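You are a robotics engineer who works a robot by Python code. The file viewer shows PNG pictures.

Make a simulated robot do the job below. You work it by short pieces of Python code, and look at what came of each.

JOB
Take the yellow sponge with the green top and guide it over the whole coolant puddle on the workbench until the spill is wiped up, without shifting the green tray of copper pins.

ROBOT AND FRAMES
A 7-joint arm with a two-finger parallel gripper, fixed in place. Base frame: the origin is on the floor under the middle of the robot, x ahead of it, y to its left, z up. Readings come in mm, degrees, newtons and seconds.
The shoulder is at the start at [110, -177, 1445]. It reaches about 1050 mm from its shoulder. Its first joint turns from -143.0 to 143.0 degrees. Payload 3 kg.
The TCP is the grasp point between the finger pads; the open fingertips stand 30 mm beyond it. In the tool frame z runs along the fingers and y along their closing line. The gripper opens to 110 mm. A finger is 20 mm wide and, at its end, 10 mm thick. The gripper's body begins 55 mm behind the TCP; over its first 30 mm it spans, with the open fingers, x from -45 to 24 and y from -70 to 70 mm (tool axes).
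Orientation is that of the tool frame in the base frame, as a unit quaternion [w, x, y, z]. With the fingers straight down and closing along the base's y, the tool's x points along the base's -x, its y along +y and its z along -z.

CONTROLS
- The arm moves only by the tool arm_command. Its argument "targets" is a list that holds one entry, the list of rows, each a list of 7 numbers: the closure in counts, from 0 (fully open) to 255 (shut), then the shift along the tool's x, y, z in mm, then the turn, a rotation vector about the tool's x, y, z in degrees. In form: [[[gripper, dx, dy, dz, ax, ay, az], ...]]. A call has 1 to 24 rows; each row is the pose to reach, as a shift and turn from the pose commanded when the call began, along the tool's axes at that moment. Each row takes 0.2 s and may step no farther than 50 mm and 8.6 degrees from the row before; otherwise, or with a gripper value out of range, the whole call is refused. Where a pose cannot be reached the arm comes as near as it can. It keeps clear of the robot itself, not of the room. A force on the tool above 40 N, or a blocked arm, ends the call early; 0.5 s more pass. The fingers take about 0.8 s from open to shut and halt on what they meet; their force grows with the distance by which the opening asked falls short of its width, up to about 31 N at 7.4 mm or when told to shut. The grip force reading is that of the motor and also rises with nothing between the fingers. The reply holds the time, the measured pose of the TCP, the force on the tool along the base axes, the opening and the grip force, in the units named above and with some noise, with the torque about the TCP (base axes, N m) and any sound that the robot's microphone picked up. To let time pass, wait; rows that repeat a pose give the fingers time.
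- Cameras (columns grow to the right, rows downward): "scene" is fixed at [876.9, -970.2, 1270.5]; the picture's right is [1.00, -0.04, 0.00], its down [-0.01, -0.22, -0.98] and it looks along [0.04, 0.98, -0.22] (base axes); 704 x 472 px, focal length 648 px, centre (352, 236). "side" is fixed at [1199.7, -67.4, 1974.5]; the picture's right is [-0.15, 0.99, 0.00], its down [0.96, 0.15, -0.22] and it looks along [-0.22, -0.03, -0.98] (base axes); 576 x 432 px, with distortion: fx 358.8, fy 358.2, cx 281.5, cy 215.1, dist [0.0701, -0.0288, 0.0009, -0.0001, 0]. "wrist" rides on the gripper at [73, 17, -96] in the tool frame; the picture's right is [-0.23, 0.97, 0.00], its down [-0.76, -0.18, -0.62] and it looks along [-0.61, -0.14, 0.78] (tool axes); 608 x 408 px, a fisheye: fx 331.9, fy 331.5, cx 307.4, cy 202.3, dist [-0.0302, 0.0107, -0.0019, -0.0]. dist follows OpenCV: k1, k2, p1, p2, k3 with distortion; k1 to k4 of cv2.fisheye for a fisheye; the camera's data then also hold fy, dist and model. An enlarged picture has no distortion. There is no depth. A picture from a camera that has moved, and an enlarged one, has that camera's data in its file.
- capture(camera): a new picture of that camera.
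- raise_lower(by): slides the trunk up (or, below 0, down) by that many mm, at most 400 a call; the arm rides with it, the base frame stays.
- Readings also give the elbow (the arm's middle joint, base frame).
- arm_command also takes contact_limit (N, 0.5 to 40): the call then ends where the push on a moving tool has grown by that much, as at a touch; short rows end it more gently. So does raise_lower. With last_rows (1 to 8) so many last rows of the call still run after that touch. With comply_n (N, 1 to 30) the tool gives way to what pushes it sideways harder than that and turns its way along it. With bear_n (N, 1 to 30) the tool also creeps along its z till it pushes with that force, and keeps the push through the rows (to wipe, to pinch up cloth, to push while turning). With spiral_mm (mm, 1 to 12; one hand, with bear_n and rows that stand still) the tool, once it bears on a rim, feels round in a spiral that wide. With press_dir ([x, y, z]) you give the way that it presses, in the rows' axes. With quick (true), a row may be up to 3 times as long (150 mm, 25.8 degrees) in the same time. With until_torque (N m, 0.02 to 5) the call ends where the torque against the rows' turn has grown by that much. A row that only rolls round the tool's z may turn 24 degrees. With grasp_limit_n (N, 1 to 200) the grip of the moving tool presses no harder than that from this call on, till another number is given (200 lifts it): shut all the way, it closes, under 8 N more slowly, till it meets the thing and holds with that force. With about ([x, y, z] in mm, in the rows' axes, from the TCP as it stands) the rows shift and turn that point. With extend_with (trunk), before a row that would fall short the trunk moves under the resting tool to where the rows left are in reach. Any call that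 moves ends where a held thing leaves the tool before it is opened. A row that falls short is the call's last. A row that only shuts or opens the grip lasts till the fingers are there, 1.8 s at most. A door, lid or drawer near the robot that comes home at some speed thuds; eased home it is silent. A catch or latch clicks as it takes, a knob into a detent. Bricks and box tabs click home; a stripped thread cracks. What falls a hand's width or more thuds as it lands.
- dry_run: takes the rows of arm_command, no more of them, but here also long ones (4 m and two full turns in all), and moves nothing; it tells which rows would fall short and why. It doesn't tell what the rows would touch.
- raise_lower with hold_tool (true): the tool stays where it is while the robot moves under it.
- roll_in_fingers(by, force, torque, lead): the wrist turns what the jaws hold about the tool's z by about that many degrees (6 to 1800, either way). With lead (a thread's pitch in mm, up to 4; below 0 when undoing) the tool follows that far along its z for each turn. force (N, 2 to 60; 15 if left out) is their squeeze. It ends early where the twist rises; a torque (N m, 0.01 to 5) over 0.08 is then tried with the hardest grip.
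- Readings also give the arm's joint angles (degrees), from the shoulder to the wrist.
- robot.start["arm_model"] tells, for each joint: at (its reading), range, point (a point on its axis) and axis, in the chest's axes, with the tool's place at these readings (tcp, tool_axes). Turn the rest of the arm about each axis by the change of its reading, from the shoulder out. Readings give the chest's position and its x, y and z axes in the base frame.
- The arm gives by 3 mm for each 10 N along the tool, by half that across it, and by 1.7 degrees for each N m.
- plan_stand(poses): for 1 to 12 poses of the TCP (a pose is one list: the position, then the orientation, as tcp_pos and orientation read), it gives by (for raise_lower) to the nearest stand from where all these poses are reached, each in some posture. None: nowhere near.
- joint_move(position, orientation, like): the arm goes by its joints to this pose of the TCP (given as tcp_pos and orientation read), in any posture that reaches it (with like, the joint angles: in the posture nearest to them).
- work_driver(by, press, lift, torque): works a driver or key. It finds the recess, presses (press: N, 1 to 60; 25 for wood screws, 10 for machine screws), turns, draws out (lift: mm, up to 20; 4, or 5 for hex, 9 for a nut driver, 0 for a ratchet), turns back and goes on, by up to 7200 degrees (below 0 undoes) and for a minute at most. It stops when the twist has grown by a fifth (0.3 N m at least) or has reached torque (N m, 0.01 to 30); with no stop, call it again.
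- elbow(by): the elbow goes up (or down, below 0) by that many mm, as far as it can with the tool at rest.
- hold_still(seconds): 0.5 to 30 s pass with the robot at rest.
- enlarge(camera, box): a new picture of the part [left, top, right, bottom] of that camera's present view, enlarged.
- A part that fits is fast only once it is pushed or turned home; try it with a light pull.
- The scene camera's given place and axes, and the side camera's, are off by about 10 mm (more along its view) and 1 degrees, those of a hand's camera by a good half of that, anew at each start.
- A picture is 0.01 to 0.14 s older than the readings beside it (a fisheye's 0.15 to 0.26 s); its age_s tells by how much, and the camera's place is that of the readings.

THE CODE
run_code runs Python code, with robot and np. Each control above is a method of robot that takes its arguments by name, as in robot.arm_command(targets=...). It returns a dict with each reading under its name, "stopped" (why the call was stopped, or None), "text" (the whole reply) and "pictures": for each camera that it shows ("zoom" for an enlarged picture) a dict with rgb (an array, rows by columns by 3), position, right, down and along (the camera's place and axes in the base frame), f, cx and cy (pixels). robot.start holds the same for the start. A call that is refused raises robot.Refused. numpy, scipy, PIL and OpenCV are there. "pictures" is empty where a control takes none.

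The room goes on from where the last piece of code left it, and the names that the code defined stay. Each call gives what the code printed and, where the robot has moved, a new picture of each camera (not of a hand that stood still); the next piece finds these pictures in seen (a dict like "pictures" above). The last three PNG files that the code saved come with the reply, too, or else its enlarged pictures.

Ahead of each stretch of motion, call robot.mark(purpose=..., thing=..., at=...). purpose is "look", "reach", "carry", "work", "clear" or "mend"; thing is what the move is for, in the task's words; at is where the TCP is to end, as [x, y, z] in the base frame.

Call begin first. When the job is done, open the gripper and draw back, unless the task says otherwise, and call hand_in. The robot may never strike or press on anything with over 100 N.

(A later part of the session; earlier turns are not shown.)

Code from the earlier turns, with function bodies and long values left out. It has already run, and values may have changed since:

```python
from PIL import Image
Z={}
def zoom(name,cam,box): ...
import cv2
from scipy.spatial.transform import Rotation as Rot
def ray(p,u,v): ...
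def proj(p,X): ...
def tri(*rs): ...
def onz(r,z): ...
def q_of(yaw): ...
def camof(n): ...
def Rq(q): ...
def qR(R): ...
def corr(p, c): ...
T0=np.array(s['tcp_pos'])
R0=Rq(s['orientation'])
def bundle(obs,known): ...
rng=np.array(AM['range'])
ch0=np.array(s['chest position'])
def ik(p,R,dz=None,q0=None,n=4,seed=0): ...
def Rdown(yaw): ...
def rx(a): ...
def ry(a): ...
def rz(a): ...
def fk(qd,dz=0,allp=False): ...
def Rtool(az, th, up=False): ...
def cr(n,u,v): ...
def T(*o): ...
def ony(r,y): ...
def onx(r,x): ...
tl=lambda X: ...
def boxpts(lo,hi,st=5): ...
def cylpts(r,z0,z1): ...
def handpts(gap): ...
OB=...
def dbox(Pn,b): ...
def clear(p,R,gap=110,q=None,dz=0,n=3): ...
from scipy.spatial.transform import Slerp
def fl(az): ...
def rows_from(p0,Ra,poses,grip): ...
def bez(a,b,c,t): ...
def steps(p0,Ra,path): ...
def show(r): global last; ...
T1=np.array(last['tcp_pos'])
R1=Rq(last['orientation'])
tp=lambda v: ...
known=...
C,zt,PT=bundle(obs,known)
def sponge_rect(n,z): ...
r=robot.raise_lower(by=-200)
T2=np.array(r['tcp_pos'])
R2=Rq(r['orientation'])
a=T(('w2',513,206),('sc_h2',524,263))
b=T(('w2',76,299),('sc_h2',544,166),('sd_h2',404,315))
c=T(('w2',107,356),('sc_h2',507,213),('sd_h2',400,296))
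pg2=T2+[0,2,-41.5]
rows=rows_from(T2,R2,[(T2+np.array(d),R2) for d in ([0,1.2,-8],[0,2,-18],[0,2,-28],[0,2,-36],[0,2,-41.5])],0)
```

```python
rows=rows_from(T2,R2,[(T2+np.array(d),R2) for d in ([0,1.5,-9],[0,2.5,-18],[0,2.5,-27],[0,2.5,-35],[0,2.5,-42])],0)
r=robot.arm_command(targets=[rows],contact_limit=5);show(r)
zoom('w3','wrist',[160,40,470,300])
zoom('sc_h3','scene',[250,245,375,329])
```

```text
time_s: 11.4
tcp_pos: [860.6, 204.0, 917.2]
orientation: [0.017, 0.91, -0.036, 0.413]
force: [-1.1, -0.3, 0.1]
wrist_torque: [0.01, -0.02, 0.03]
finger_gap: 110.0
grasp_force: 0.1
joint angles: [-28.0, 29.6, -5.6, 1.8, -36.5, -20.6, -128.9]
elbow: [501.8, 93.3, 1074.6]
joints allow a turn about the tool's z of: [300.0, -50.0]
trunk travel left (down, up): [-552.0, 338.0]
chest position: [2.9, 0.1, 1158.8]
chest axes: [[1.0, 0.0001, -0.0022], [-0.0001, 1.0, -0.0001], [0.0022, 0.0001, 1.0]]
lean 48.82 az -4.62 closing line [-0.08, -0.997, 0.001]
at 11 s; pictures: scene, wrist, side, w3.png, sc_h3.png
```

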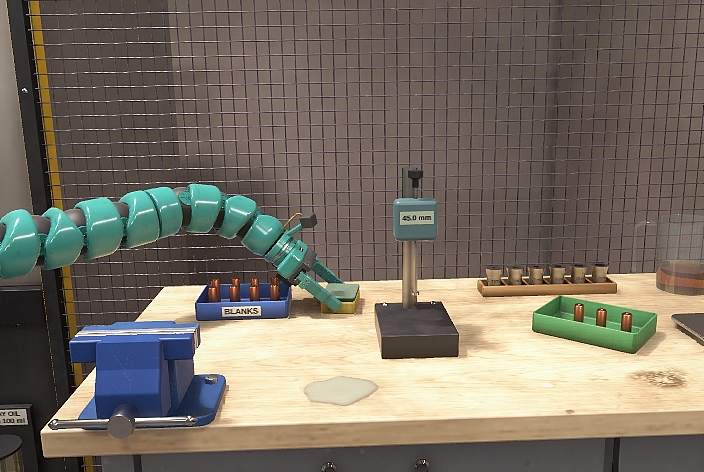

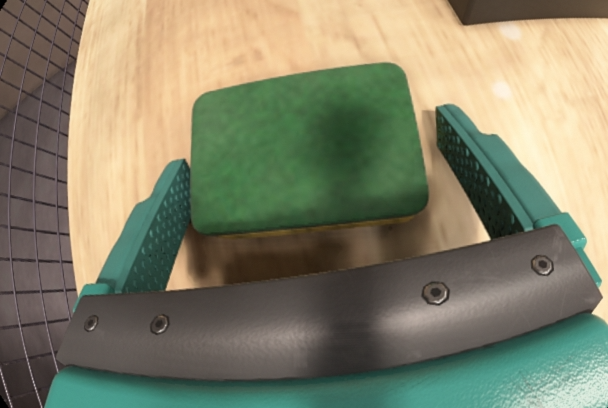

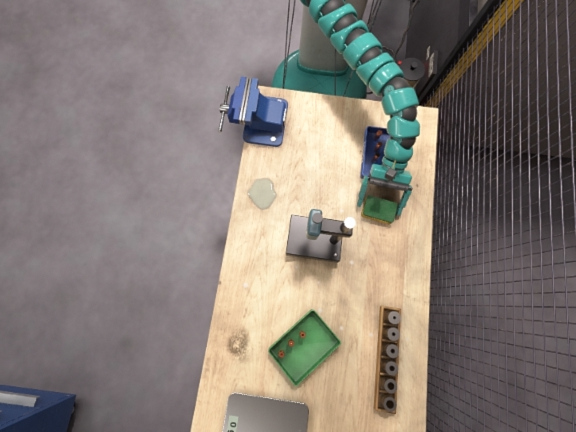

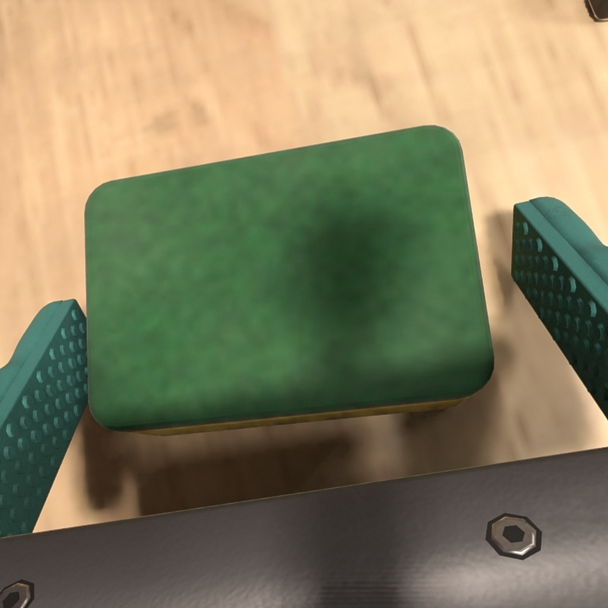

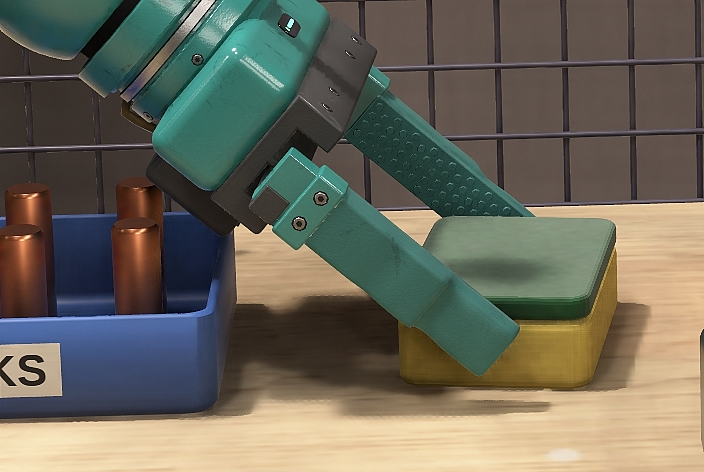

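```python
r=robot.arm_command(targets=[[[255,0,0,0,0,0,0]]]);show(r)
TG=np.array(r['tcp_pos']);RG=Rq(r['orientation'])
zoom('w4','wrist',[160,40,470,300])
zoom('sc_h4','scene',[250,245,375,329])
print(sponge_rect('w3',911),sponge_rect('w4',911))
```

```text
time_s: 14.9
tcp_pos: [859.5, 206.4, 928.1]
orientation: [0.014, 0.905, -0.036, 0.424]
force: [-0.9, 0.5, 19.8]
mean force: [-0.87, 0.17, 9.15]
wrist_torque: [-0.05, -0.3, -0.01]
finger_gap: 7.7
grasp_force: 22.8
joint angles: [-27.4, 29.7, -6.2, 2.0, -37.3, -20.7, -128.5]
elbow: [500.3, 94.1, 1077.6]
joints allow a turn about the tool's z of: [300.0, -50.0]
trunk travel left (down, up): [-552.0, 338.0]
chest position: [0.9, -0.1, 1159.5]
chest axes: [[1.0, 0.0, 0.0], [0.0, 1.0, 0.0003], [0.0, -0.0003, 1.0]]
lean 50.2 az -4.17 closing line [-0.077, -0.997, -0.005]
((880.8305053710938, 204.8474578857422), (95.10559844970703, 65.08639526367188), 81.5702133178711) ((886.3905639648438, 216.3555908203125), (41.58357620239258, 65.90371704101562), 69.49573516845703)
at 15 s; pictures: scene, wrist, side, w4.png, sc_h4.png
```

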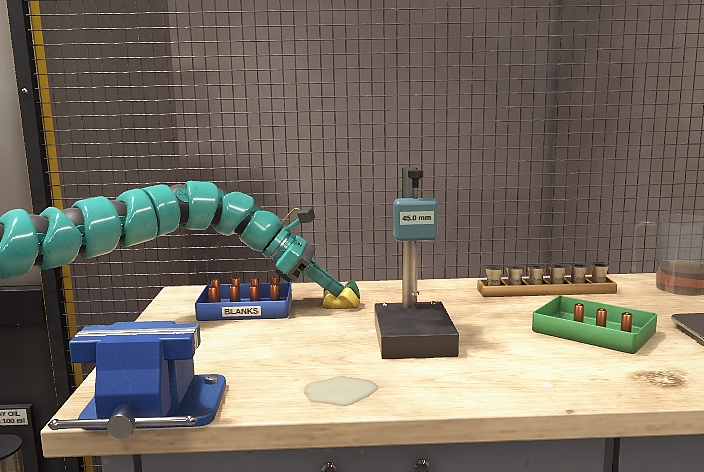

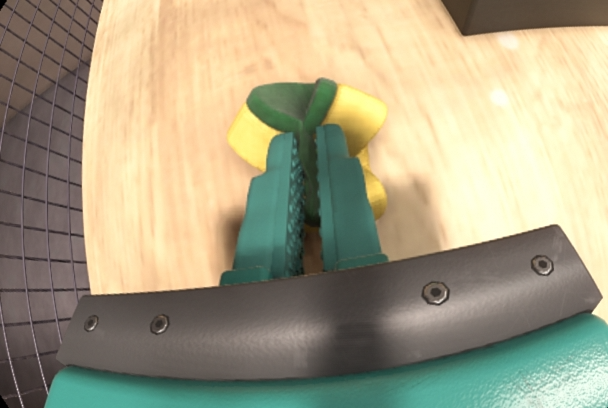

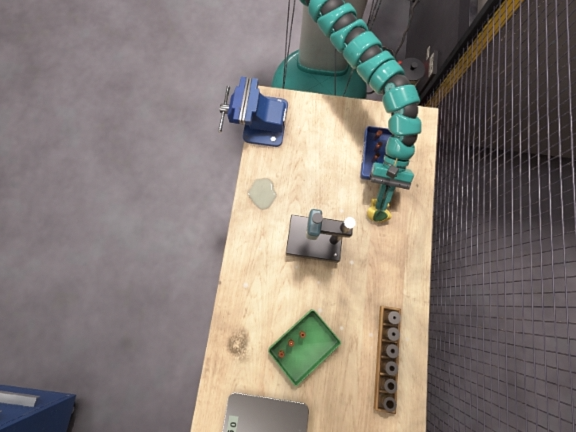

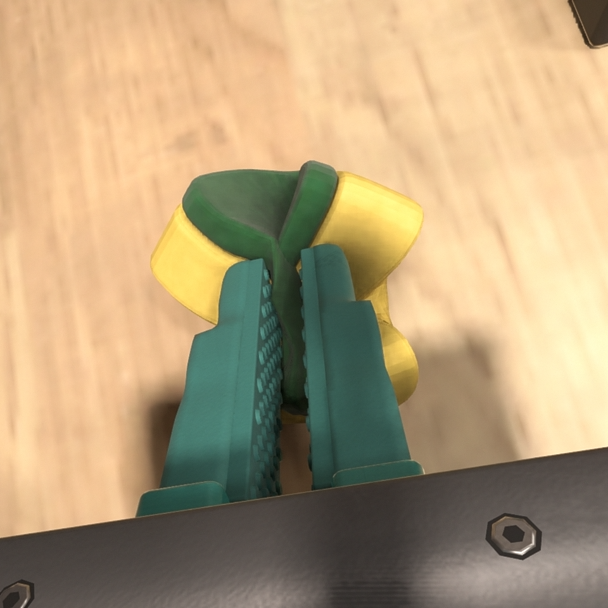

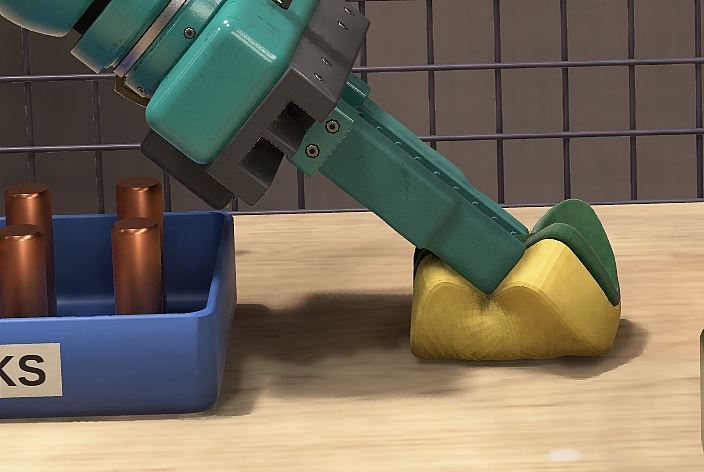

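```python
robot.mark(purpose='mend',thing='yellow sponge with the green top',at=[861,204,917])
r=robot.arm_command(targets=[[[int(c),0,0,0,0,0,0] for c in (215,190,165,140,118,98,79)]]);show(r)
zoom('w4','wrist',[160,40,470,300])
zoom('sc_h4','scene',[250,245,375,329])
zoom('sd_h4','side',[334,160,430,232])
```

```text
time_s: 18.4
tcp_pos: [859.6, 209.0, 935.9]
orientation: [0.013, 0.902, -0.037, 0.43]
force: [0.7, 1.1, -0.1]
mean force: [-0.44, -0.61, 2.31]
wrist_torque: [0.0, 0.0, 0.04]
finger_gap: 76.4
grasp_force: 1.9
joint angles: [-26.6, 29.5, -7.0, 2.7, -37.9, -21.1, -128.7]
elbow: [499.7, 96.7, 1076.7]
joints allow a turn about the tool's z of: [300.0, -40.0]
trunk travel left (down, up): [-551.0, 339.0]
chest position: [3.8, 0.1, 1158.9]
chest axes: [[1.0, 0.0, -0.0023], [0.0, 1.0, 0.0], [0.0023, 0.0, 1.0]]
lean 50.96 az -4.08 closing line [-0.078, -0.997, -0.008]
at 18 s; pictures: scene, wrist, side, w4.png, sc_h4.png, sd_h4.png
```

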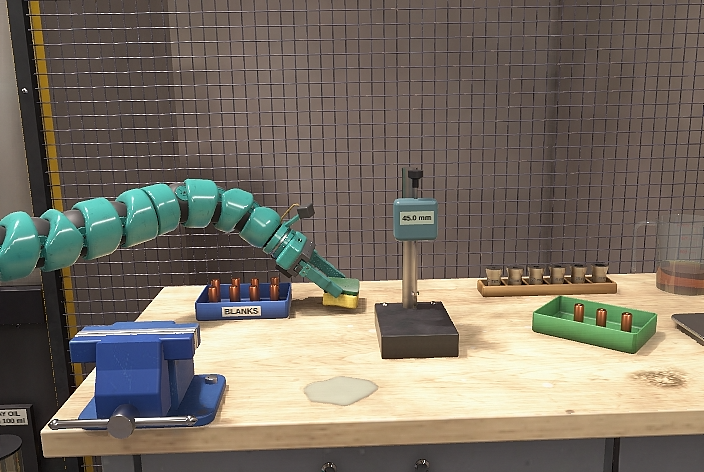

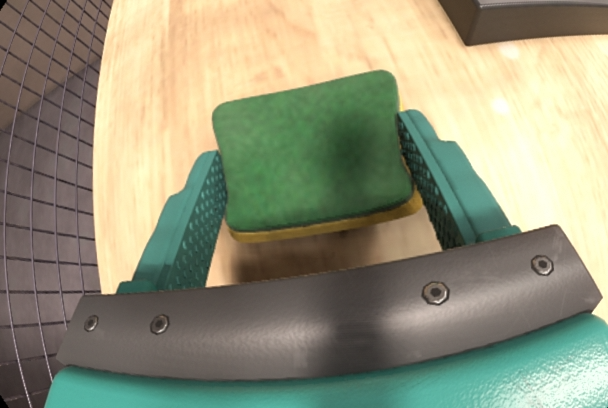

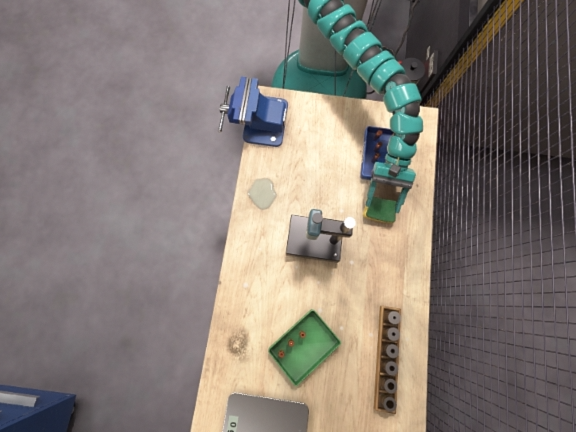

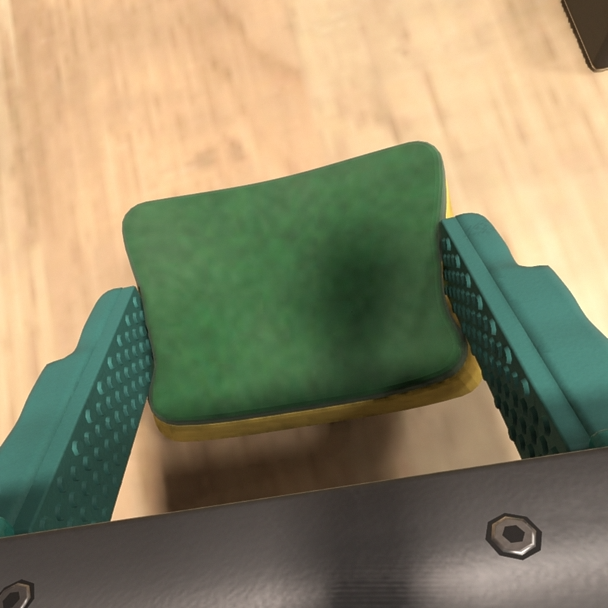

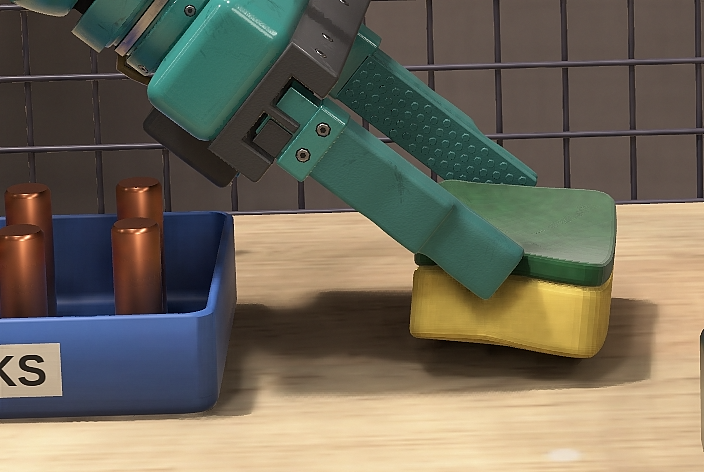

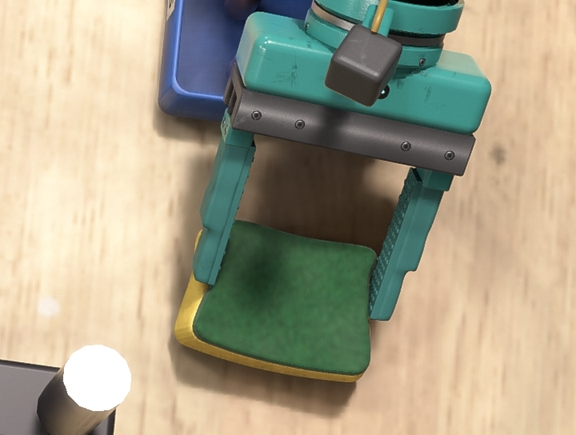

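```python
PUD=None
im=Z['sd_pu']['rgb'].astype(int)
m=((im[...,0]-im[...,1])<12)&((im[...,1]-im[...,2])>10);m[:, :190]=0;m[:,390:]=0;m[:110]=0;m[320:]=0
m=cv2.morphologyEx(m.astype(np.uint8),cv2.MORPH_OPEN,np.ones((3,3)));m=cv2.morphologyEx(m,cv2.MORPH_CLOSE,np.ones((9,9)))
ct=max(cv2.findContours(m,cv2.RETR_EXTERNAL,cv2.CHAIN_APPROX_NONE)[0],key=cv2.contourArea)[:,0]
PUD=np.array([onz(cr('sd_pu',u,v),zt) for u,v in ct[::4]]);PC=(PUD.min(0)+PUD.max(0))/2;print('puddle',PUD.min(0),PUD.max(0),PC)
print('vise rear top',T(('sd_vise',410,283),('w_vise',484,222)),T(('sd_vise',265,222),('sc_vise',481,38)),T(('sd_vise',243,268),('sc_vise',565,48)))
OB.update(vjaw=([556,-272,879],[703,-198,1007]),vbody=([585,-300,879],[674,-170,1007]),vrear=([585,-170,879],[674,-118,975]),vbase=([540,-246,879],[716,-116,905]))
def dls(q,p,R,dz,it=30):
    q=np.array(q,float)
    for _ in range(it):
        a,b=fk(q,dz);e=np.r_[p-a,300*Rot.from_matrix(R@b.T).as_rotvec()]
        if np.linalg.norm(e)<0.2:break
        J=np.zeros((6,7))
        for i in range(7):
            d=q.copy();d[i]+=.01;a2,b2=fk(d,dz);J[:,i]=np.r_[a2-a,300*Rot.from_matrix(b2@b.T).as_rotvec()]/.01
        for k in range(3):
            dq=J.T@np.linalg.solve(J@J.T+0.5*np.eye(6),e)
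            bad=((q<=rng[:,0])&(dq<0))|((q>=rng[:,1])&(dq>0))
            if not bad.any():break
            J[:,bad]=0
        q=np.clip(q+dq*min(1,4/np.abs(dq).max()),rng[:,0],rng[:,1])
    return q,np.linalg.norm(e)
Tn=np.array(last['tcp_pos'])
for dz in (-140,-100,-60):
  for az in (-20,-30):
    f,l=fl(az);R=Rtool(az,49,True);q_=np.array(last['joint angles'])
    c0=np.r_[PC[:2],918]-21*f
    a=Tn+[0,0,dz+201];b=c0+32*f+35*l
    for t in np.linspace(0,1,12): q_,e=dls(q_,a+(b-a)*t,Rtool(-4+(az+4)*t,49,True),dz)
    print(dz,az,'puddle extent',((PUD-PC)@f).min().round(),((PUD-PC)@f).max().round(),((PUD-PC)@l).min().round(),((PUD-PC)@l).max().round())
    for u_,v_ in ((32,35),(32,-35),(-32,-35),(-32,35)):
        p=c0+u_*f+v_*l;q_,e=dls(q_,p,R,dz);print('   ',p,q_,round(e,1),[c for c in clear(p,R,92,q_,dz,n=6) if c[2]!='table'][:2])
```

```text
puddle [ 824.5 -202.7  878.9] [ 926.6 -113.7  878.9] [ 875.5 -158.2  878.9]
vise rear top (array([ 665.9, -122.7,  946.8]), array([1.7, 1.7])) (array([ 668.4, -204.8, 1003.5]), array([0.7, 0.7])) (array([ 699.4, -212.6, 1002.2]), array([0.9, 0.9]))
-140 -20 puddle extent -50.0 47.0 -41.0 43.0
    [ 897.9 -129.   918. ] [  -2.7   19.9   -6.9   14.1  -31.8  -24.5 -151.1] 0.0 [(15.7, 'arm', 'vrear'), (18.0, 'fing', 'gbase')]
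    [ 873.9 -194.8  918. ] [   2.1   17.5   -6.7   17.9  -27.5  -26.  -160.7] 0.0 [(-6.2, 'arm', 'vbody'), (-3.9, 'arm', 'vrear')]
    [ 813.8 -172.9  918. ] [  -2.8   13.9   -7.1   23.3  -31.1  -29.4 -164.9] 0.0 [(1.1, 'body', 'vjaw'), (5.1, 'wr', 'vbody')]
    [ 837.7 -107.2  918. ] [  -7.2   16.    -7.8   20.1  -36.   -28.1 -156.4] 0.1 [(37.4, 'arm', 'vrear'), (41.4, 'wr', 'vrear')]
-140 -30 puddle extent -49.0 43.0 -45.0 44.0
    [ 902.6 -133.4  918. ] [  -9.6   21.8   -2.9   11.3  -35.6  -24.6 -137.5] 0.0 [(20.9, 'fing', 'gbase'), (26.3, 'arm', 'vrear')]
    [ 867.6 -194.   918. ] [  -5.4   18.1   -2.9   17.1  -31.9  -27.2 -148.5] 0.0 [(-1.7, 'arm', 'vrear'), (14.2, 'arm', 'vbody')]
    [ 812.1 -162.   918. ] [ -10.3   14.9   -3.3   22.   -35.8  -30.4 -151.3] 0.0 [(13.8, 'wr', 'vrear'), (15.8, 'body', 'vjaw')]
    [ 847.1 -101.4  918. ] [ -13.5   18.    -4.1   17.2  -39.3  -28.6 -142. ] 0.0 [(36.7, 'fing', 'gbase'), (51.4, 'arm', 'vrear')]
-100 -20 puddle extent -50.0 47.0 -41.0 43.0
    [ 897.9 -129.   918. ] [  -3.4   19.3   -6.    13.   -31.8  -22.6 -148.3] 0.0 [(18.0, 'fing', 'gbase'), (26.7, 'arm', 'vrear')]
    [ 873.9 -194.8  918. ] [   1.7   16.7   -6.    16.9  -27.1  -24.1 -158.4] 0.0 [(-1.3, 'arm', 'vbody'), (8.6, 'arm', 'vrear')]
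    [ 813.8 -172.9  918. ] [  -2.7   12.9   -6.6   22.5  -30.2  -27.4 -162.3] 0.0 [(1.1, 'body', 'vjaw'), (5.1, 'wr', 'vbody')]
    [ 837.7 -107.2  918. ] [  -7.1   15.1   -7.3   19.2  -35.5  -26.3 -153.7] 0.1 [(41.4, 'wr', 'vrear'), (42.0, 'arm', 'vrear')]
-100 -30 puddle extent -49.0 43.0 -45.0 44.0
    [ 902.6 -133.4  918. ] [ -10.7   21.4   -1.9   10.   -35.9  -22.8 -133.8] 0.1 [(20.9, 'fing', 'gbase'), (42.3, 'arm', 'vrear')]
    [ 867.6 -194.   918. ] [  -6.    17.4   -2.1   16.1  -31.5  -25.4 -145.4] 0.0 [(10.7, 'arm', 'vrear'), (17.3, 'arm', 'vbody')]
    [ 812.1 -162.   918. ] [ -10.5   14.    -2.7   21.1  -34.9  -28.7 -148. ] 0.0 [(13.8, 'wr', 'vrear'), (15.8, 'body', 'vjaw')]
    [ 847.1 -101.4  918. ] [ -13.9   17.3   -3.5   16.3  -38.9  -26.9 -138.5] 0.0 [(36.7, 'fing', 'gbase'), (54.9, 'body', 'vbase')]
-60 -20 puddle extent -50.0 47.0 -41.0 43.0
    [ 897.9 -129.   918. ] [  -4.5   19.    -4.9   11.5  -32.1  -20.5 -144.7] 0.0 [(18.0, 'fing', 'gbase'), (40.1, 'arm', 'vrear')]
    [ 873.9 -194.8  918. ] [   1.1   16.2   -5.1   15.6  -26.9  -22.1 -155.6] 0.1 [(6.4, 'arm', 'vbody'), (18.8, 'arm', 'vjaw')]
    [ 813.8 -172.9  918. ] [  -2.6   12.2   -6.    21.4  -29.5  -25.4 -159.5] 0.0 [(1.1, 'body', 'vjaw'), (5.1, 'wr', 'vbody')]
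    [ 837.7 -107.2  918. ] [  -7.2   14.5   -6.7   18.   -35.3  -24.3 -150.3] 0.0 [(41.4, 'wr', 'vrear'), (42.1, 'arm', 'vrear')]
-60 -30 puddle extent -49.0 43.0 -45.0 44.0
    [ 902.6 -133.4  918. ] [ -12.2   21.4   -0.7    8.   -36.7  -20.5 -129. ] 0.2 [(20.9, 'fing', 'gbase'), (50.4, 'body', 'gbase')]
    [ 867.6 -194.   918. ] [  -7.    16.9   -1.2   14.7  -31.3  -23.4 -141.8] 0.2 [(23.4, 'arm', 'vbody'), (24.6, 'arm', 'vrear')]
    [ 812.1 -162.   918. ] [ -10.8   13.3   -2.    20.   -34.1  -26.9 -144.3] 0.0 [(13.8, 'wr', 'vrear'), (15.8, 'body', 'vjaw')]
    [ 847.1 -101.4  918. ] [ -14.5   16.7   -2.6   15.   -38.6  -25.1 -134.5] 0.0 [(36.7, 'fing', 'gbase'), (54.9, 'body', 'vbase')]
at 18 s; pictures: none, as the robot has not moved
```

```python
OB.update(vbody=([585,-300,879],[672,-185,1006]),vmid=([585,-185,879],[670,-155,980]),vrear=([585,-155,879],[670,-118,956]))
for dz in (-50,-20,10):
  for az in (-35,-42):
    f,l=fl(az);R=Rtool(az,49,True);q_=np.array(last['joint angles'])
    c0=np.r_[PC[:2],918]-23*f
    a=Tn+[0,0,dz+201];b=c0+28*f+30*l
    for t in np.linspace(0,1,12): q_,e=dls(q_,a+(b-a)*t,Rtool(-4+(az+4)*t,49,True),dz)
    print(dz,az,'puddle extent',((PUD-PC)@f).min().round(),((PUD-PC)@f).max().round(),((PUD-PC)@l).min().round(),((PUD-PC)@l).max().round())
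    for u_,v_ in ((30,30),(30,-35),(-30,-35),(-30,35)):
        p=c0+u_*f+v_*l;q_,e=dls(q_,p,R,dz);print('   ',p,q_,round(e,1),[c for c in clear(p,R,92,q_,dz,n=6) if c[2]!='table'][:2])
```

```text
-50 -35 puddle extent -49.0 41.0 -46.0 46.0
    [ 898.5 -137.6  918. ] [ -15.7   22.5    1.2    5.8  -39.7  -20.2 -120.5] 0.1 [(26.0, 'fing', 'gbase'), (47.8, 'body', 'gbase')]
    [ 861.2 -190.9  918. ] [ -11.    17.2    0.7   13.9  -33.5  -23.9 -134.3] 0.0 [(43.4, 'body', 'vjaw'), (44.5, 'arm', 'vmid')]
    [ 812.1 -156.4  918. ] [ -14.5   13.9   -0.3   18.6  -36.1  -27.2 -136.2] 0.0 [(26.6, 'body', 'vjaw'), (27.2, 'body', 'vmid')]
    [852.2 -99.1 918. ] [ -17.9   18.2   -0.8   12.5  -40.2  -24.8 -125.6] 0.1 [(29.0, 'fing', 'gbase'), (57.1, 'body', 'vbase')]
-50 -42 puddle extent -48.0 39.0 -48.0 47.0
    [ 900.8 -140.6  918. ] [ -12.7   26.7   -1.4   -0.9  -50.   -18.8 -101.4] 4.8 [(25.1, 'fing', 'gbase'), (37.1, 'body', 'gbase')]
    [ 857.3 -188.9  918. ] [-33.4  32.7  16.7 -10.9 -74.  -11.8 -82. ] 0.2 [(43.7, 'body', 'vjaw'), (59.6, 'body', 'vbase')]
    [ 812.7 -148.7  918. ] [-51.4  34.3  27.6 -12.  -85.8 -12.  -75.8] 0.2 [(29.7, 'body', 'vrear'), (31.8, 'body', 'vbase')]
    [859.6 -96.7 918. ] [-30.9  31.3   8.2  -8.6 -62.1 -15.5 -83.5] 0.1 [(20.5, 'fing', 'gbase'), (62.3, 'body', 'vbase')]
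-20 -35 puddle extent -49.0 41.0 -46.0 46.0
    [ 898.5 -137.6  918. ] [ -17.6   24.     2.4    1.8  -43.9  -17.2 -112. ] 0.2 [(26.0, 'fing', 'gbase'), (47.8, 'body', 'gbase')]
    [ 861.2 -190.9  918. ] [ -13.8   17.1    2.8   12.4  -32.1  -22.2 -130.7] 0.0 [(43.4, 'body', 'vjaw'), (51.4, 'arm', 'vjaw')]
    [ 812.1 -156.4  918. ] [ -16.7   13.6    1.7   17.5  -33.8  -25.9 -132.4] 0.0 [(26.6, 'body', 'vjaw'), (27.2, 'body', 'vmid')]
    [852.2 -99.1 918. ] [ -20.7   18.2    1.3   10.9  -38.9  -23.2 -121.7] 0.1 [(29.0, 'fing', 'gbase'), (57.1, 'body', 'vbase')]
-20 -42 puddle extent -48.0 39.0 -48.0 47.0
    [ 900.8 -140.6  918. ] [-12.6  25.8  -1.4  -0.9 -51.5 -18.  -99. ] 12.6 [(25.1, 'fing', 'gbase'), (37.1, 'body', 'gbase')]
    [ 857.3 -188.9  918. ] [-32.9  30.5  15.4  -9.1 -67.7 -11.7 -84.8] 0.1 [(43.7, 'body', 'vjaw'), (59.6, 'body', 'vbase')]
    [ 812.7 -148.7  918. ] [-51.5  31.6  25.9 -10.4 -76.2 -11.4 -79.1] 0.2 [(29.7, 'body', 'vrear'), (31.8, 'body', 'vbase')]
    [859.6 -96.7 918. ] [-29.   28.9   6.4  -6.4 -58.1 -16.  -86. ] 0.1 [(20.5, 'fing', 'gbase'), (62.3, 'body', 'vbase')]
10 -35 puddle extent -49.0 41.0 -46.0 46.0
    [ 898.5 -137.6  918. ] [ -11.8   24.8   -1.2   -1.   -52.2  -15.5 -101.9] 6.9 [(26.0, 'fing', 'gbase'), (47.8, 'body', 'gbase')]
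    [ 861.2 -190.9  918. ] [-34.9  28.6  17.4  -8.  -65.   -8.9 -91.1] 0.1 [(43.4, 'body', 'vjaw'), (51.4, 'arm', 'vjaw')]
    [ 812.1 -156.4  918. ] [-56.1  29.1  29.1  -9.1 -69.9  -8.  -87.2] 0.0 [(26.6, 'body', 'vjaw'), (27.2, 'body', 'vmid')]
    [852.2 -99.1 918. ] [-38.4  28.3  13.7  -7.2 -61.8 -11.9 -87.5] 0.1 [(29.0, 'fing', 'gbase'), (57.1, 'body', 'vbase')]
10 -42 puddle extent -48.0 39.0 -48.0 47.0
    [ 900.8 -140.6  918. ] [-13.5  25.6  -0.7  -2.  -53.2 -16.6 -95. ] 22.2 [(25.1, 'fing', 'gbase'), (37.1, 'body', 'gbase')]
    [ 857.3 -188.9  918. ] [-26.5  29.1  10.5  -8.5 -66.9 -12.1 -81.6] 0.1 [(43.7, 'body', 'vjaw'), (59.6, 'body', 'vbase')]
    [ 812.7 -148.7  918. ] [-45.8  30.5  21.4 -10.8 -77.4 -11.3 -72.7] 0.1 [(29.7, 'body', 'vrear'), (31.8, 'body', 'vbase')]
    [859.6 -96.7 918. ] [-20.6  26.1   0.6  -3.  -55.3 -17.8 -88.8] 0.2 [(20.5, 'fing', 'gbase'), (62.3, 'body', 'vbase')]
at 18 s; pictures: none, as the robot has not moved
```

```python
AZW=-35;fw,lw=fl(AZW);c0=np.r_[PC[:2],918]-23*fw
pstart=c0+22*fw-32*lw
robot.mark(purpose='carry',thing='yellow sponge with the green top',at=pstart.round(1).tolist())
r=robot.raise_lower(by=140);show(r)
zoom('w5','wrist',[160,40,470,300])
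zoom('sc_h5','scene',[262,170,380,249])
zoom('sc_t5','scene',[185,255,303,334])
```

```text
time_s: 21.3
tcp_pos: [860.9, 208.3, 1076.2]
orientation: [0.013, 0.902, -0.037, 0.43]
force: [0.4, 1.0, 0.3]
wrist_torque: [0.05, 0.01, 0.04]
finger_gap: 76.4
grasp_force: 2.7
joint angles: [-26.7, 29.3, -6.9, 3.0, -37.7, -21.3, -129.4]
elbow: [499.8, 96.2, 1212.7]
trunk travel left (down, up): [-691.0, 199.0]
chest position: [2.9, -0.6, 1297.6]
chest axes: [[1.0, 0.0, -0.0024], [0.0, 1.0, 0.0], [0.0024, 0.0, 1.0]]
lean 50.96 az -4.08 closing line [-0.078, -0.997, -0.008]
at 22 s; pictures: scene, wrist, side, w5.png, sc_h5.png, sc_t5.png
```

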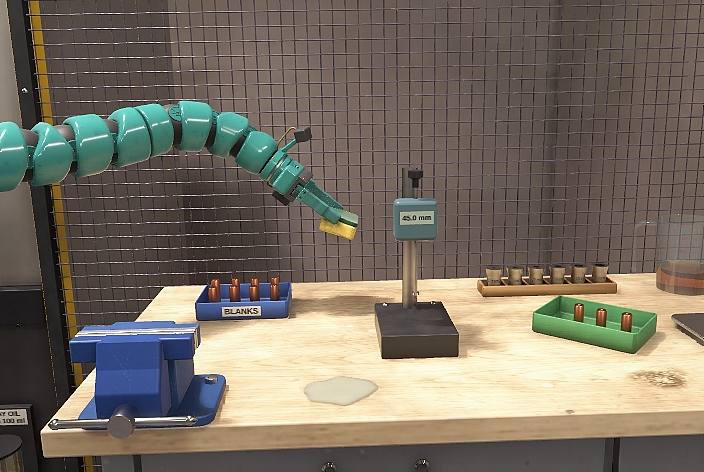

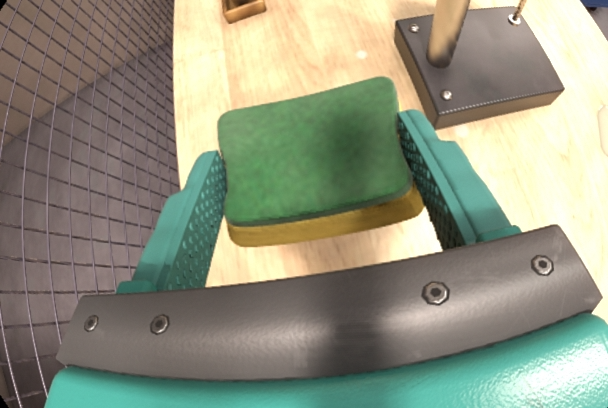

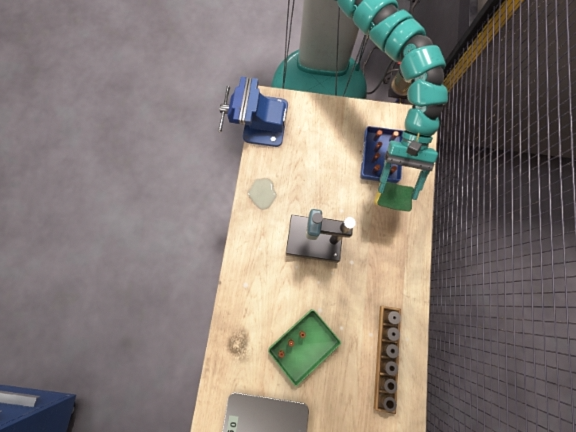

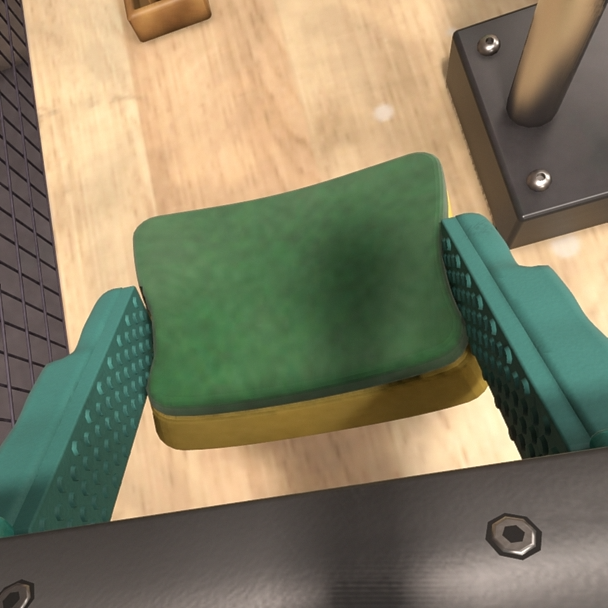

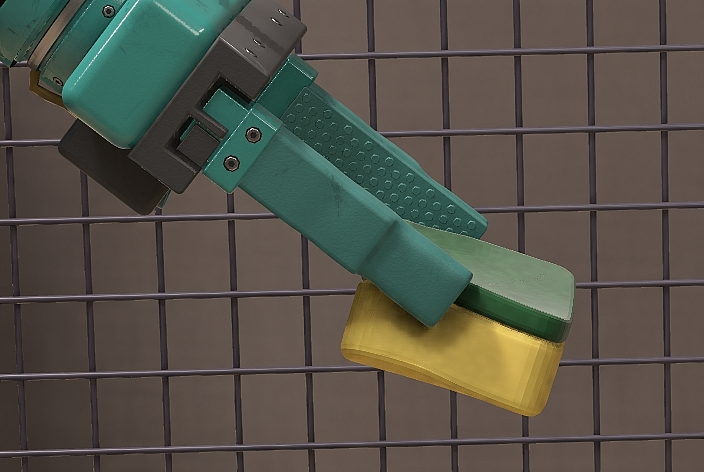

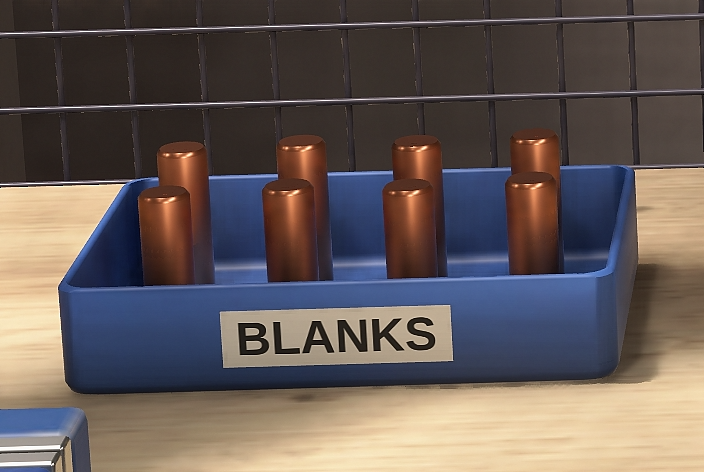

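```python
Tn=np.array(last['tcp_pos']);Rn=Rq(last['orientation']);dzn=last['chest position'][2]-ch0[2]
RW=Rtool(AZW,50,True);pstart=c0+22*fw-26*lw
pa=np.r_[pstart[:2],950]
def bez3(a,b,c,d,t): return (1-t)**3*a+3*t*(1-t)**2*b+3*t*t*(1-t)*c+t**3*d
def ease(n): 
    w=np.minimum(1,np.minimum(np.arange(1,n+1),np.arange(n,0,-1))/3.5);return np.cumsum(w)/w.sum()
def curve(a,b,c,d,Ra,Rb,n,rend=0.9):
    tt=np.linspace(0,1,200);Pp=np.array([bez3(a,b,c,d,t) for t in tt]);L=np.r_[0,np.cumsum(np.linalg.norm(np.diff(Pp,axis=0),axis=1))]
    sl=Slerp([0,1],Rot.from_matrix([Ra,Rb]))
    return [(bez3(a,b,c,d,np.interp(u*L[-1],L,tt)),sl(min(1,u/rend)).as_matrix()) for u in ease(n)]
path=curve(Tn,np.array([835,70,1065.]),pa+[-25,25,85],pa,Rn,RW,17)
q_=np.array(last['joint angles'])
worst=[]
for p,R in path:
    q_,e=dls(q_,p,R,dzn);worst.append(clear(p,R,92,q_,dzn,n=1)[0])
print(min(worst),steps(Tn,Rn,path))
G=79
rows=rows_from(Tn,Rn,path,G)
d=robot.dry_run(targets=[rows])['text'];print(d)
if d.startswith('every') and min(worst)[0]>20:
    robot.mark(purpose='carry',thing='yellow sponge with the green top',at=pstart.round(1).tolist())
    r=robot.arm_command(targets=[rows]);show(r)
    if not r['stopped']:
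        Tn=np.array(r['tcp_pos']);Rn=Rq(r['orientation'])
        dzz=920-Tn[2]
        r=robot.arm_command(targets=[rows_from(Tn,Rn,[(Tn+[0,0,dzz*t],Rn) for t in (.2,.4,.6,.8,1)],G)],contact_limit=5);show(r)
    zoom('w6','wrist',[130,20,490,300])
    zoom('sc_h6','scene',[255,315,425,429])
    zoom('sd_h6','side',[204,150,320,237])
```

```text
(42.8, 'body', 'vjaw') (np.float64(29.423209171291656), np.float64(2.3521903352864864))
every row is in reach
time_s: 26.1
tcp_pos: [862.6, -176.9, 950.8]
orientation: [0.125, 0.865, -0.272, 0.402]
force: [1.2, -0.2, -0.4]
wrist_torque: [0.03, -0.01, 0.01]
finger_gap: 76.2
grasp_force: 2.7
joint angles: [-9.3, 17.5, -2.2, 15.6, -37.4, -25.9, -137.8]
elbow: [499.2, -92.2, 1044.1]
joints allow a turn about the tool's z of: [310.0, -30.0]
trunk travel left (down, up): [-691.0, 199.0]
chest position: [2.5, -1.1, 1299.9]
chest axes: [[1.0, 0.0, -0.0022], [0.0, 1.0, 0.0011], [0.0022, -0.0011, 1.0]]
lean 49.81 az -34.73 closing line [-0.571, -0.821, -0.002]
time_s: 27.8
tcp_pos: [861.2, -176.4, 921.6]
orientation: [0.126, 0.864, -0.272, 0.404]
force: [-1.7, 1.0, 4.0]
wrist_torque: [0.02, 0.0, 0.01]
finger_gap: 76.9
grasp_force: 4.1
joint angles: [-9.6, 17.2, -1.9, 14.6, -37.8, -24.5, -134.6]
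elbow: [501.8, -94.2, 1030.0]
joints allow a turn about the tool's z of: [300.0, -40.0]
trunk travel left (down, up): [-691.0, 199.0]
chest position: [2.3, -1.5, 1297.5]
chest axes: [[1.0, 0.0, -0.0016], [0.0, 1.0, 0.0008], [0.0016, -0.0008, 1.0]]
lean 50.08 az -34.8 closing line [-0.572, -0.82, -0.002]
at 28 s; pictures: scene, wrist, side, w6.png, sc_h6.png, sd_h6.png
```

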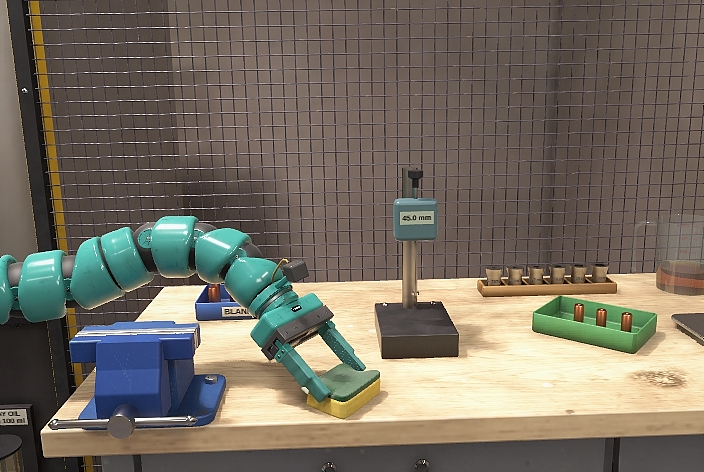

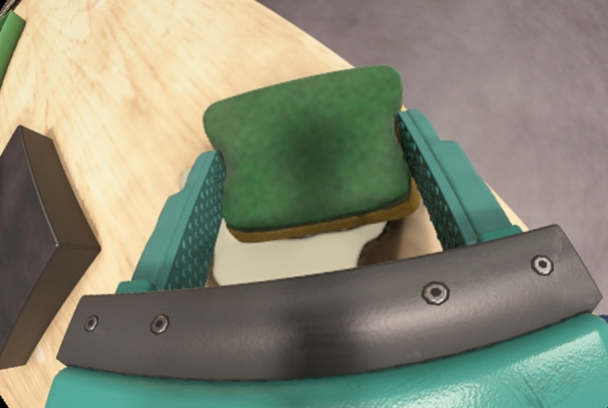

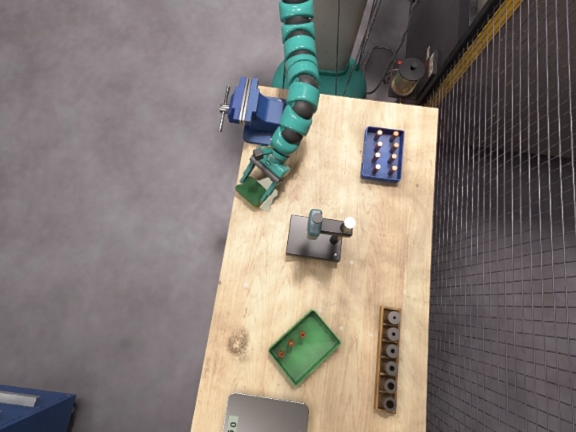

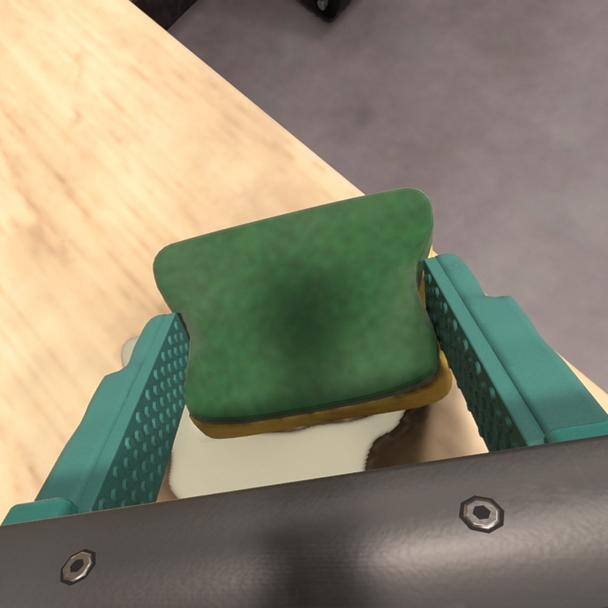

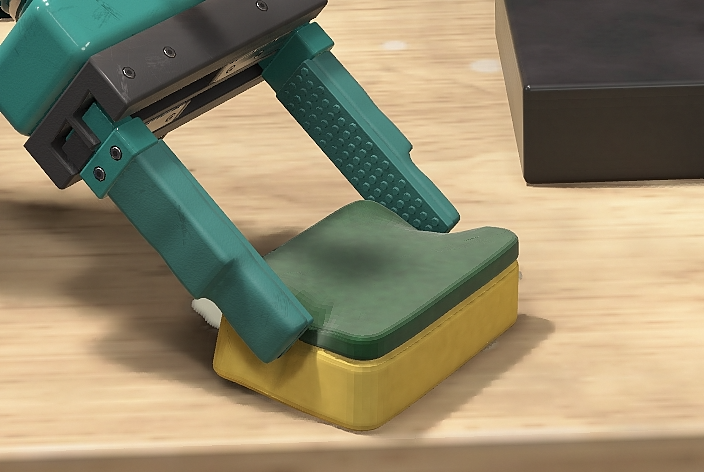

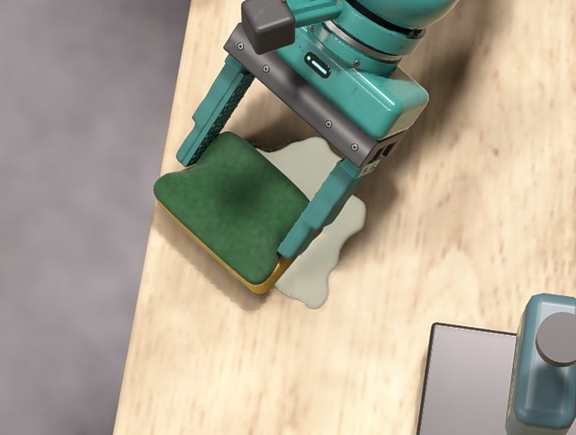

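```python
def rect(n,x0=760,x1=1000,y0=-270,y1=-30,k=3,z=None):
    p=corr(Z[n],C[camof(n)]);z=zt if z is None else z
    X,Y=np.meshgrid(np.arange(x0,x1,1/k),np.arange(y1,y0,-1/k))
    D=np.stack([X,Y,np.full_like(X,z)],-1)-p['position']
    w=D@p['along'];u=p['f']*(D@p['right'])/w+p['cx'];v=p['f']*(D@p['down'])/w+p['cy']
    o=cv2.remap(Z[n]['rgb'],u.astype(np.float32),v.astype(np.float32),cv2.INTER_LINEAR)
    return o
def top(n,name,out=True):
    o=rect(n);px=lambda Q:np.int32(np.c_[(Q[:,0]-760)*3,(-30-Q[:,1])*3])
    if out:
        for u,v in px(PUD)[::2]: cv2.circle(o,(int(u),int(v)),1,(255,0,0),-1)
    for x in range(780,1000,40): cv2.putText(o,str(x),((x-760)*3-12,715),0,.4,(0,0,255),1);cv2.line(o,((x-760)*3,695),((x-760)*3,703),(0,0,255))
    for y in range(-240,-30,40): cv2.putText(o,str(y),(2,(-30-y)*3+4),0,.4,(0,0,255),1)
    Image.fromarray(o).save(name+'.png')
top('sd_h6','top');print(robot.capture(camera='side')['text'])
```

```text
taken
at 28 s; pictures: top.png
```

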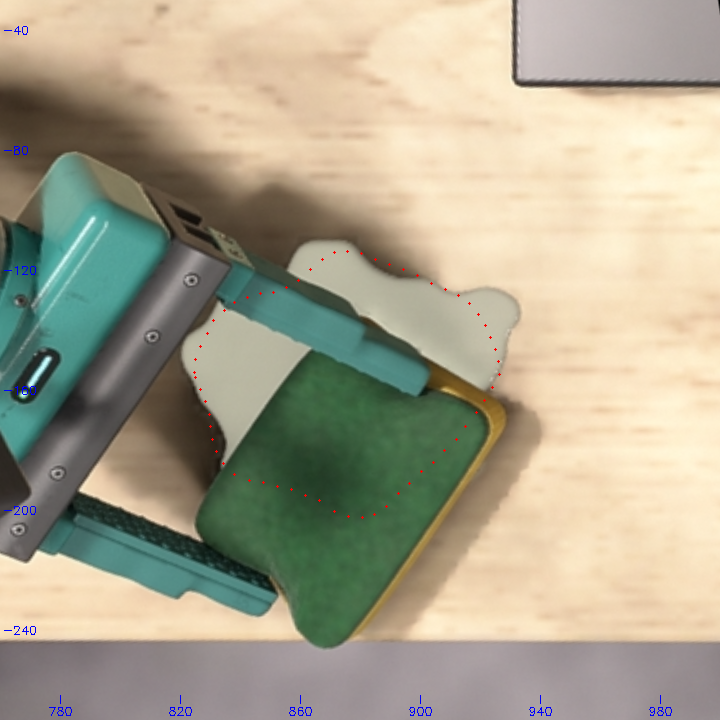

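```python
Tn=np.array(last['tcp_pos']);Rn=Rq(last['orientation'])
def line(d,n): return [Tn+np.array(d)*t for t in np.linspace(0,1,n+1)[1:]]
pe=Tn+56*lw
print(clear(pe,Rn,92,n=3))
rows=rows_from(Tn,Rn,[(p,Rn) for p in line(56*lw,12)],G)
d=robot.dry_run(targets=[rows])['text'];print(d)
def look(tag):
    zoom('w'+tag,'wrist',[130,20,490,300]);zoom('sd_'+tag,'side',[204,146,324,236]);zoom('sc_'+tag,'scene',[255,315,425,429])
    top('sd_'+tag,'top');Image.fromarray(Z['w'+tag]['rgb']).save('w'+tag+'.png')
if d.startswith('every'):
    robot.mark(purpose='work',thing='coolant puddle',at=pe.round(1).tolist())
    r=robot.arm_command(targets=[rows]);show(r);look('7')
```

```text
[(15.7, 'fing', 'table'), (23.1, 'fing', 'gbase'), (45.4, 'box', 'table')]
every row is in reach
time_s: 30.6
tcp_pos: [892.2, -131.0, 920.9]
orientation: [0.126, 0.865, -0.271, 0.404]
force: [-1.1, -0.8, 2.3]
wrist_torque: [-0.07, -0.03, -0.01]
finger_gap: 76.8
grasp_force: 3.8
joint angles: [-13.4, 21.2, -1.3, 8.4, -41.5, -22.1, -123.2]
elbow: [529.4, -62.7, 1072.3]
joints allow a turn about the tool's z of: [290.0, -90.0]
trunk travel left (down, up): [-691.0, 199.0]
chest position: [2.3, -1.4, 1298.7]
chest axes: [[1.0, 0.0, -0.0021], [0.0, 1.0, 0.0009], [0.0021, -0.0009, 1.0]]
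lean 50.05 az -34.72 closing line [-0.57, -0.822, -0.001]
at 31 s; pictures: scene, wrist, side, sc_7.png, top.png, w7.png
```

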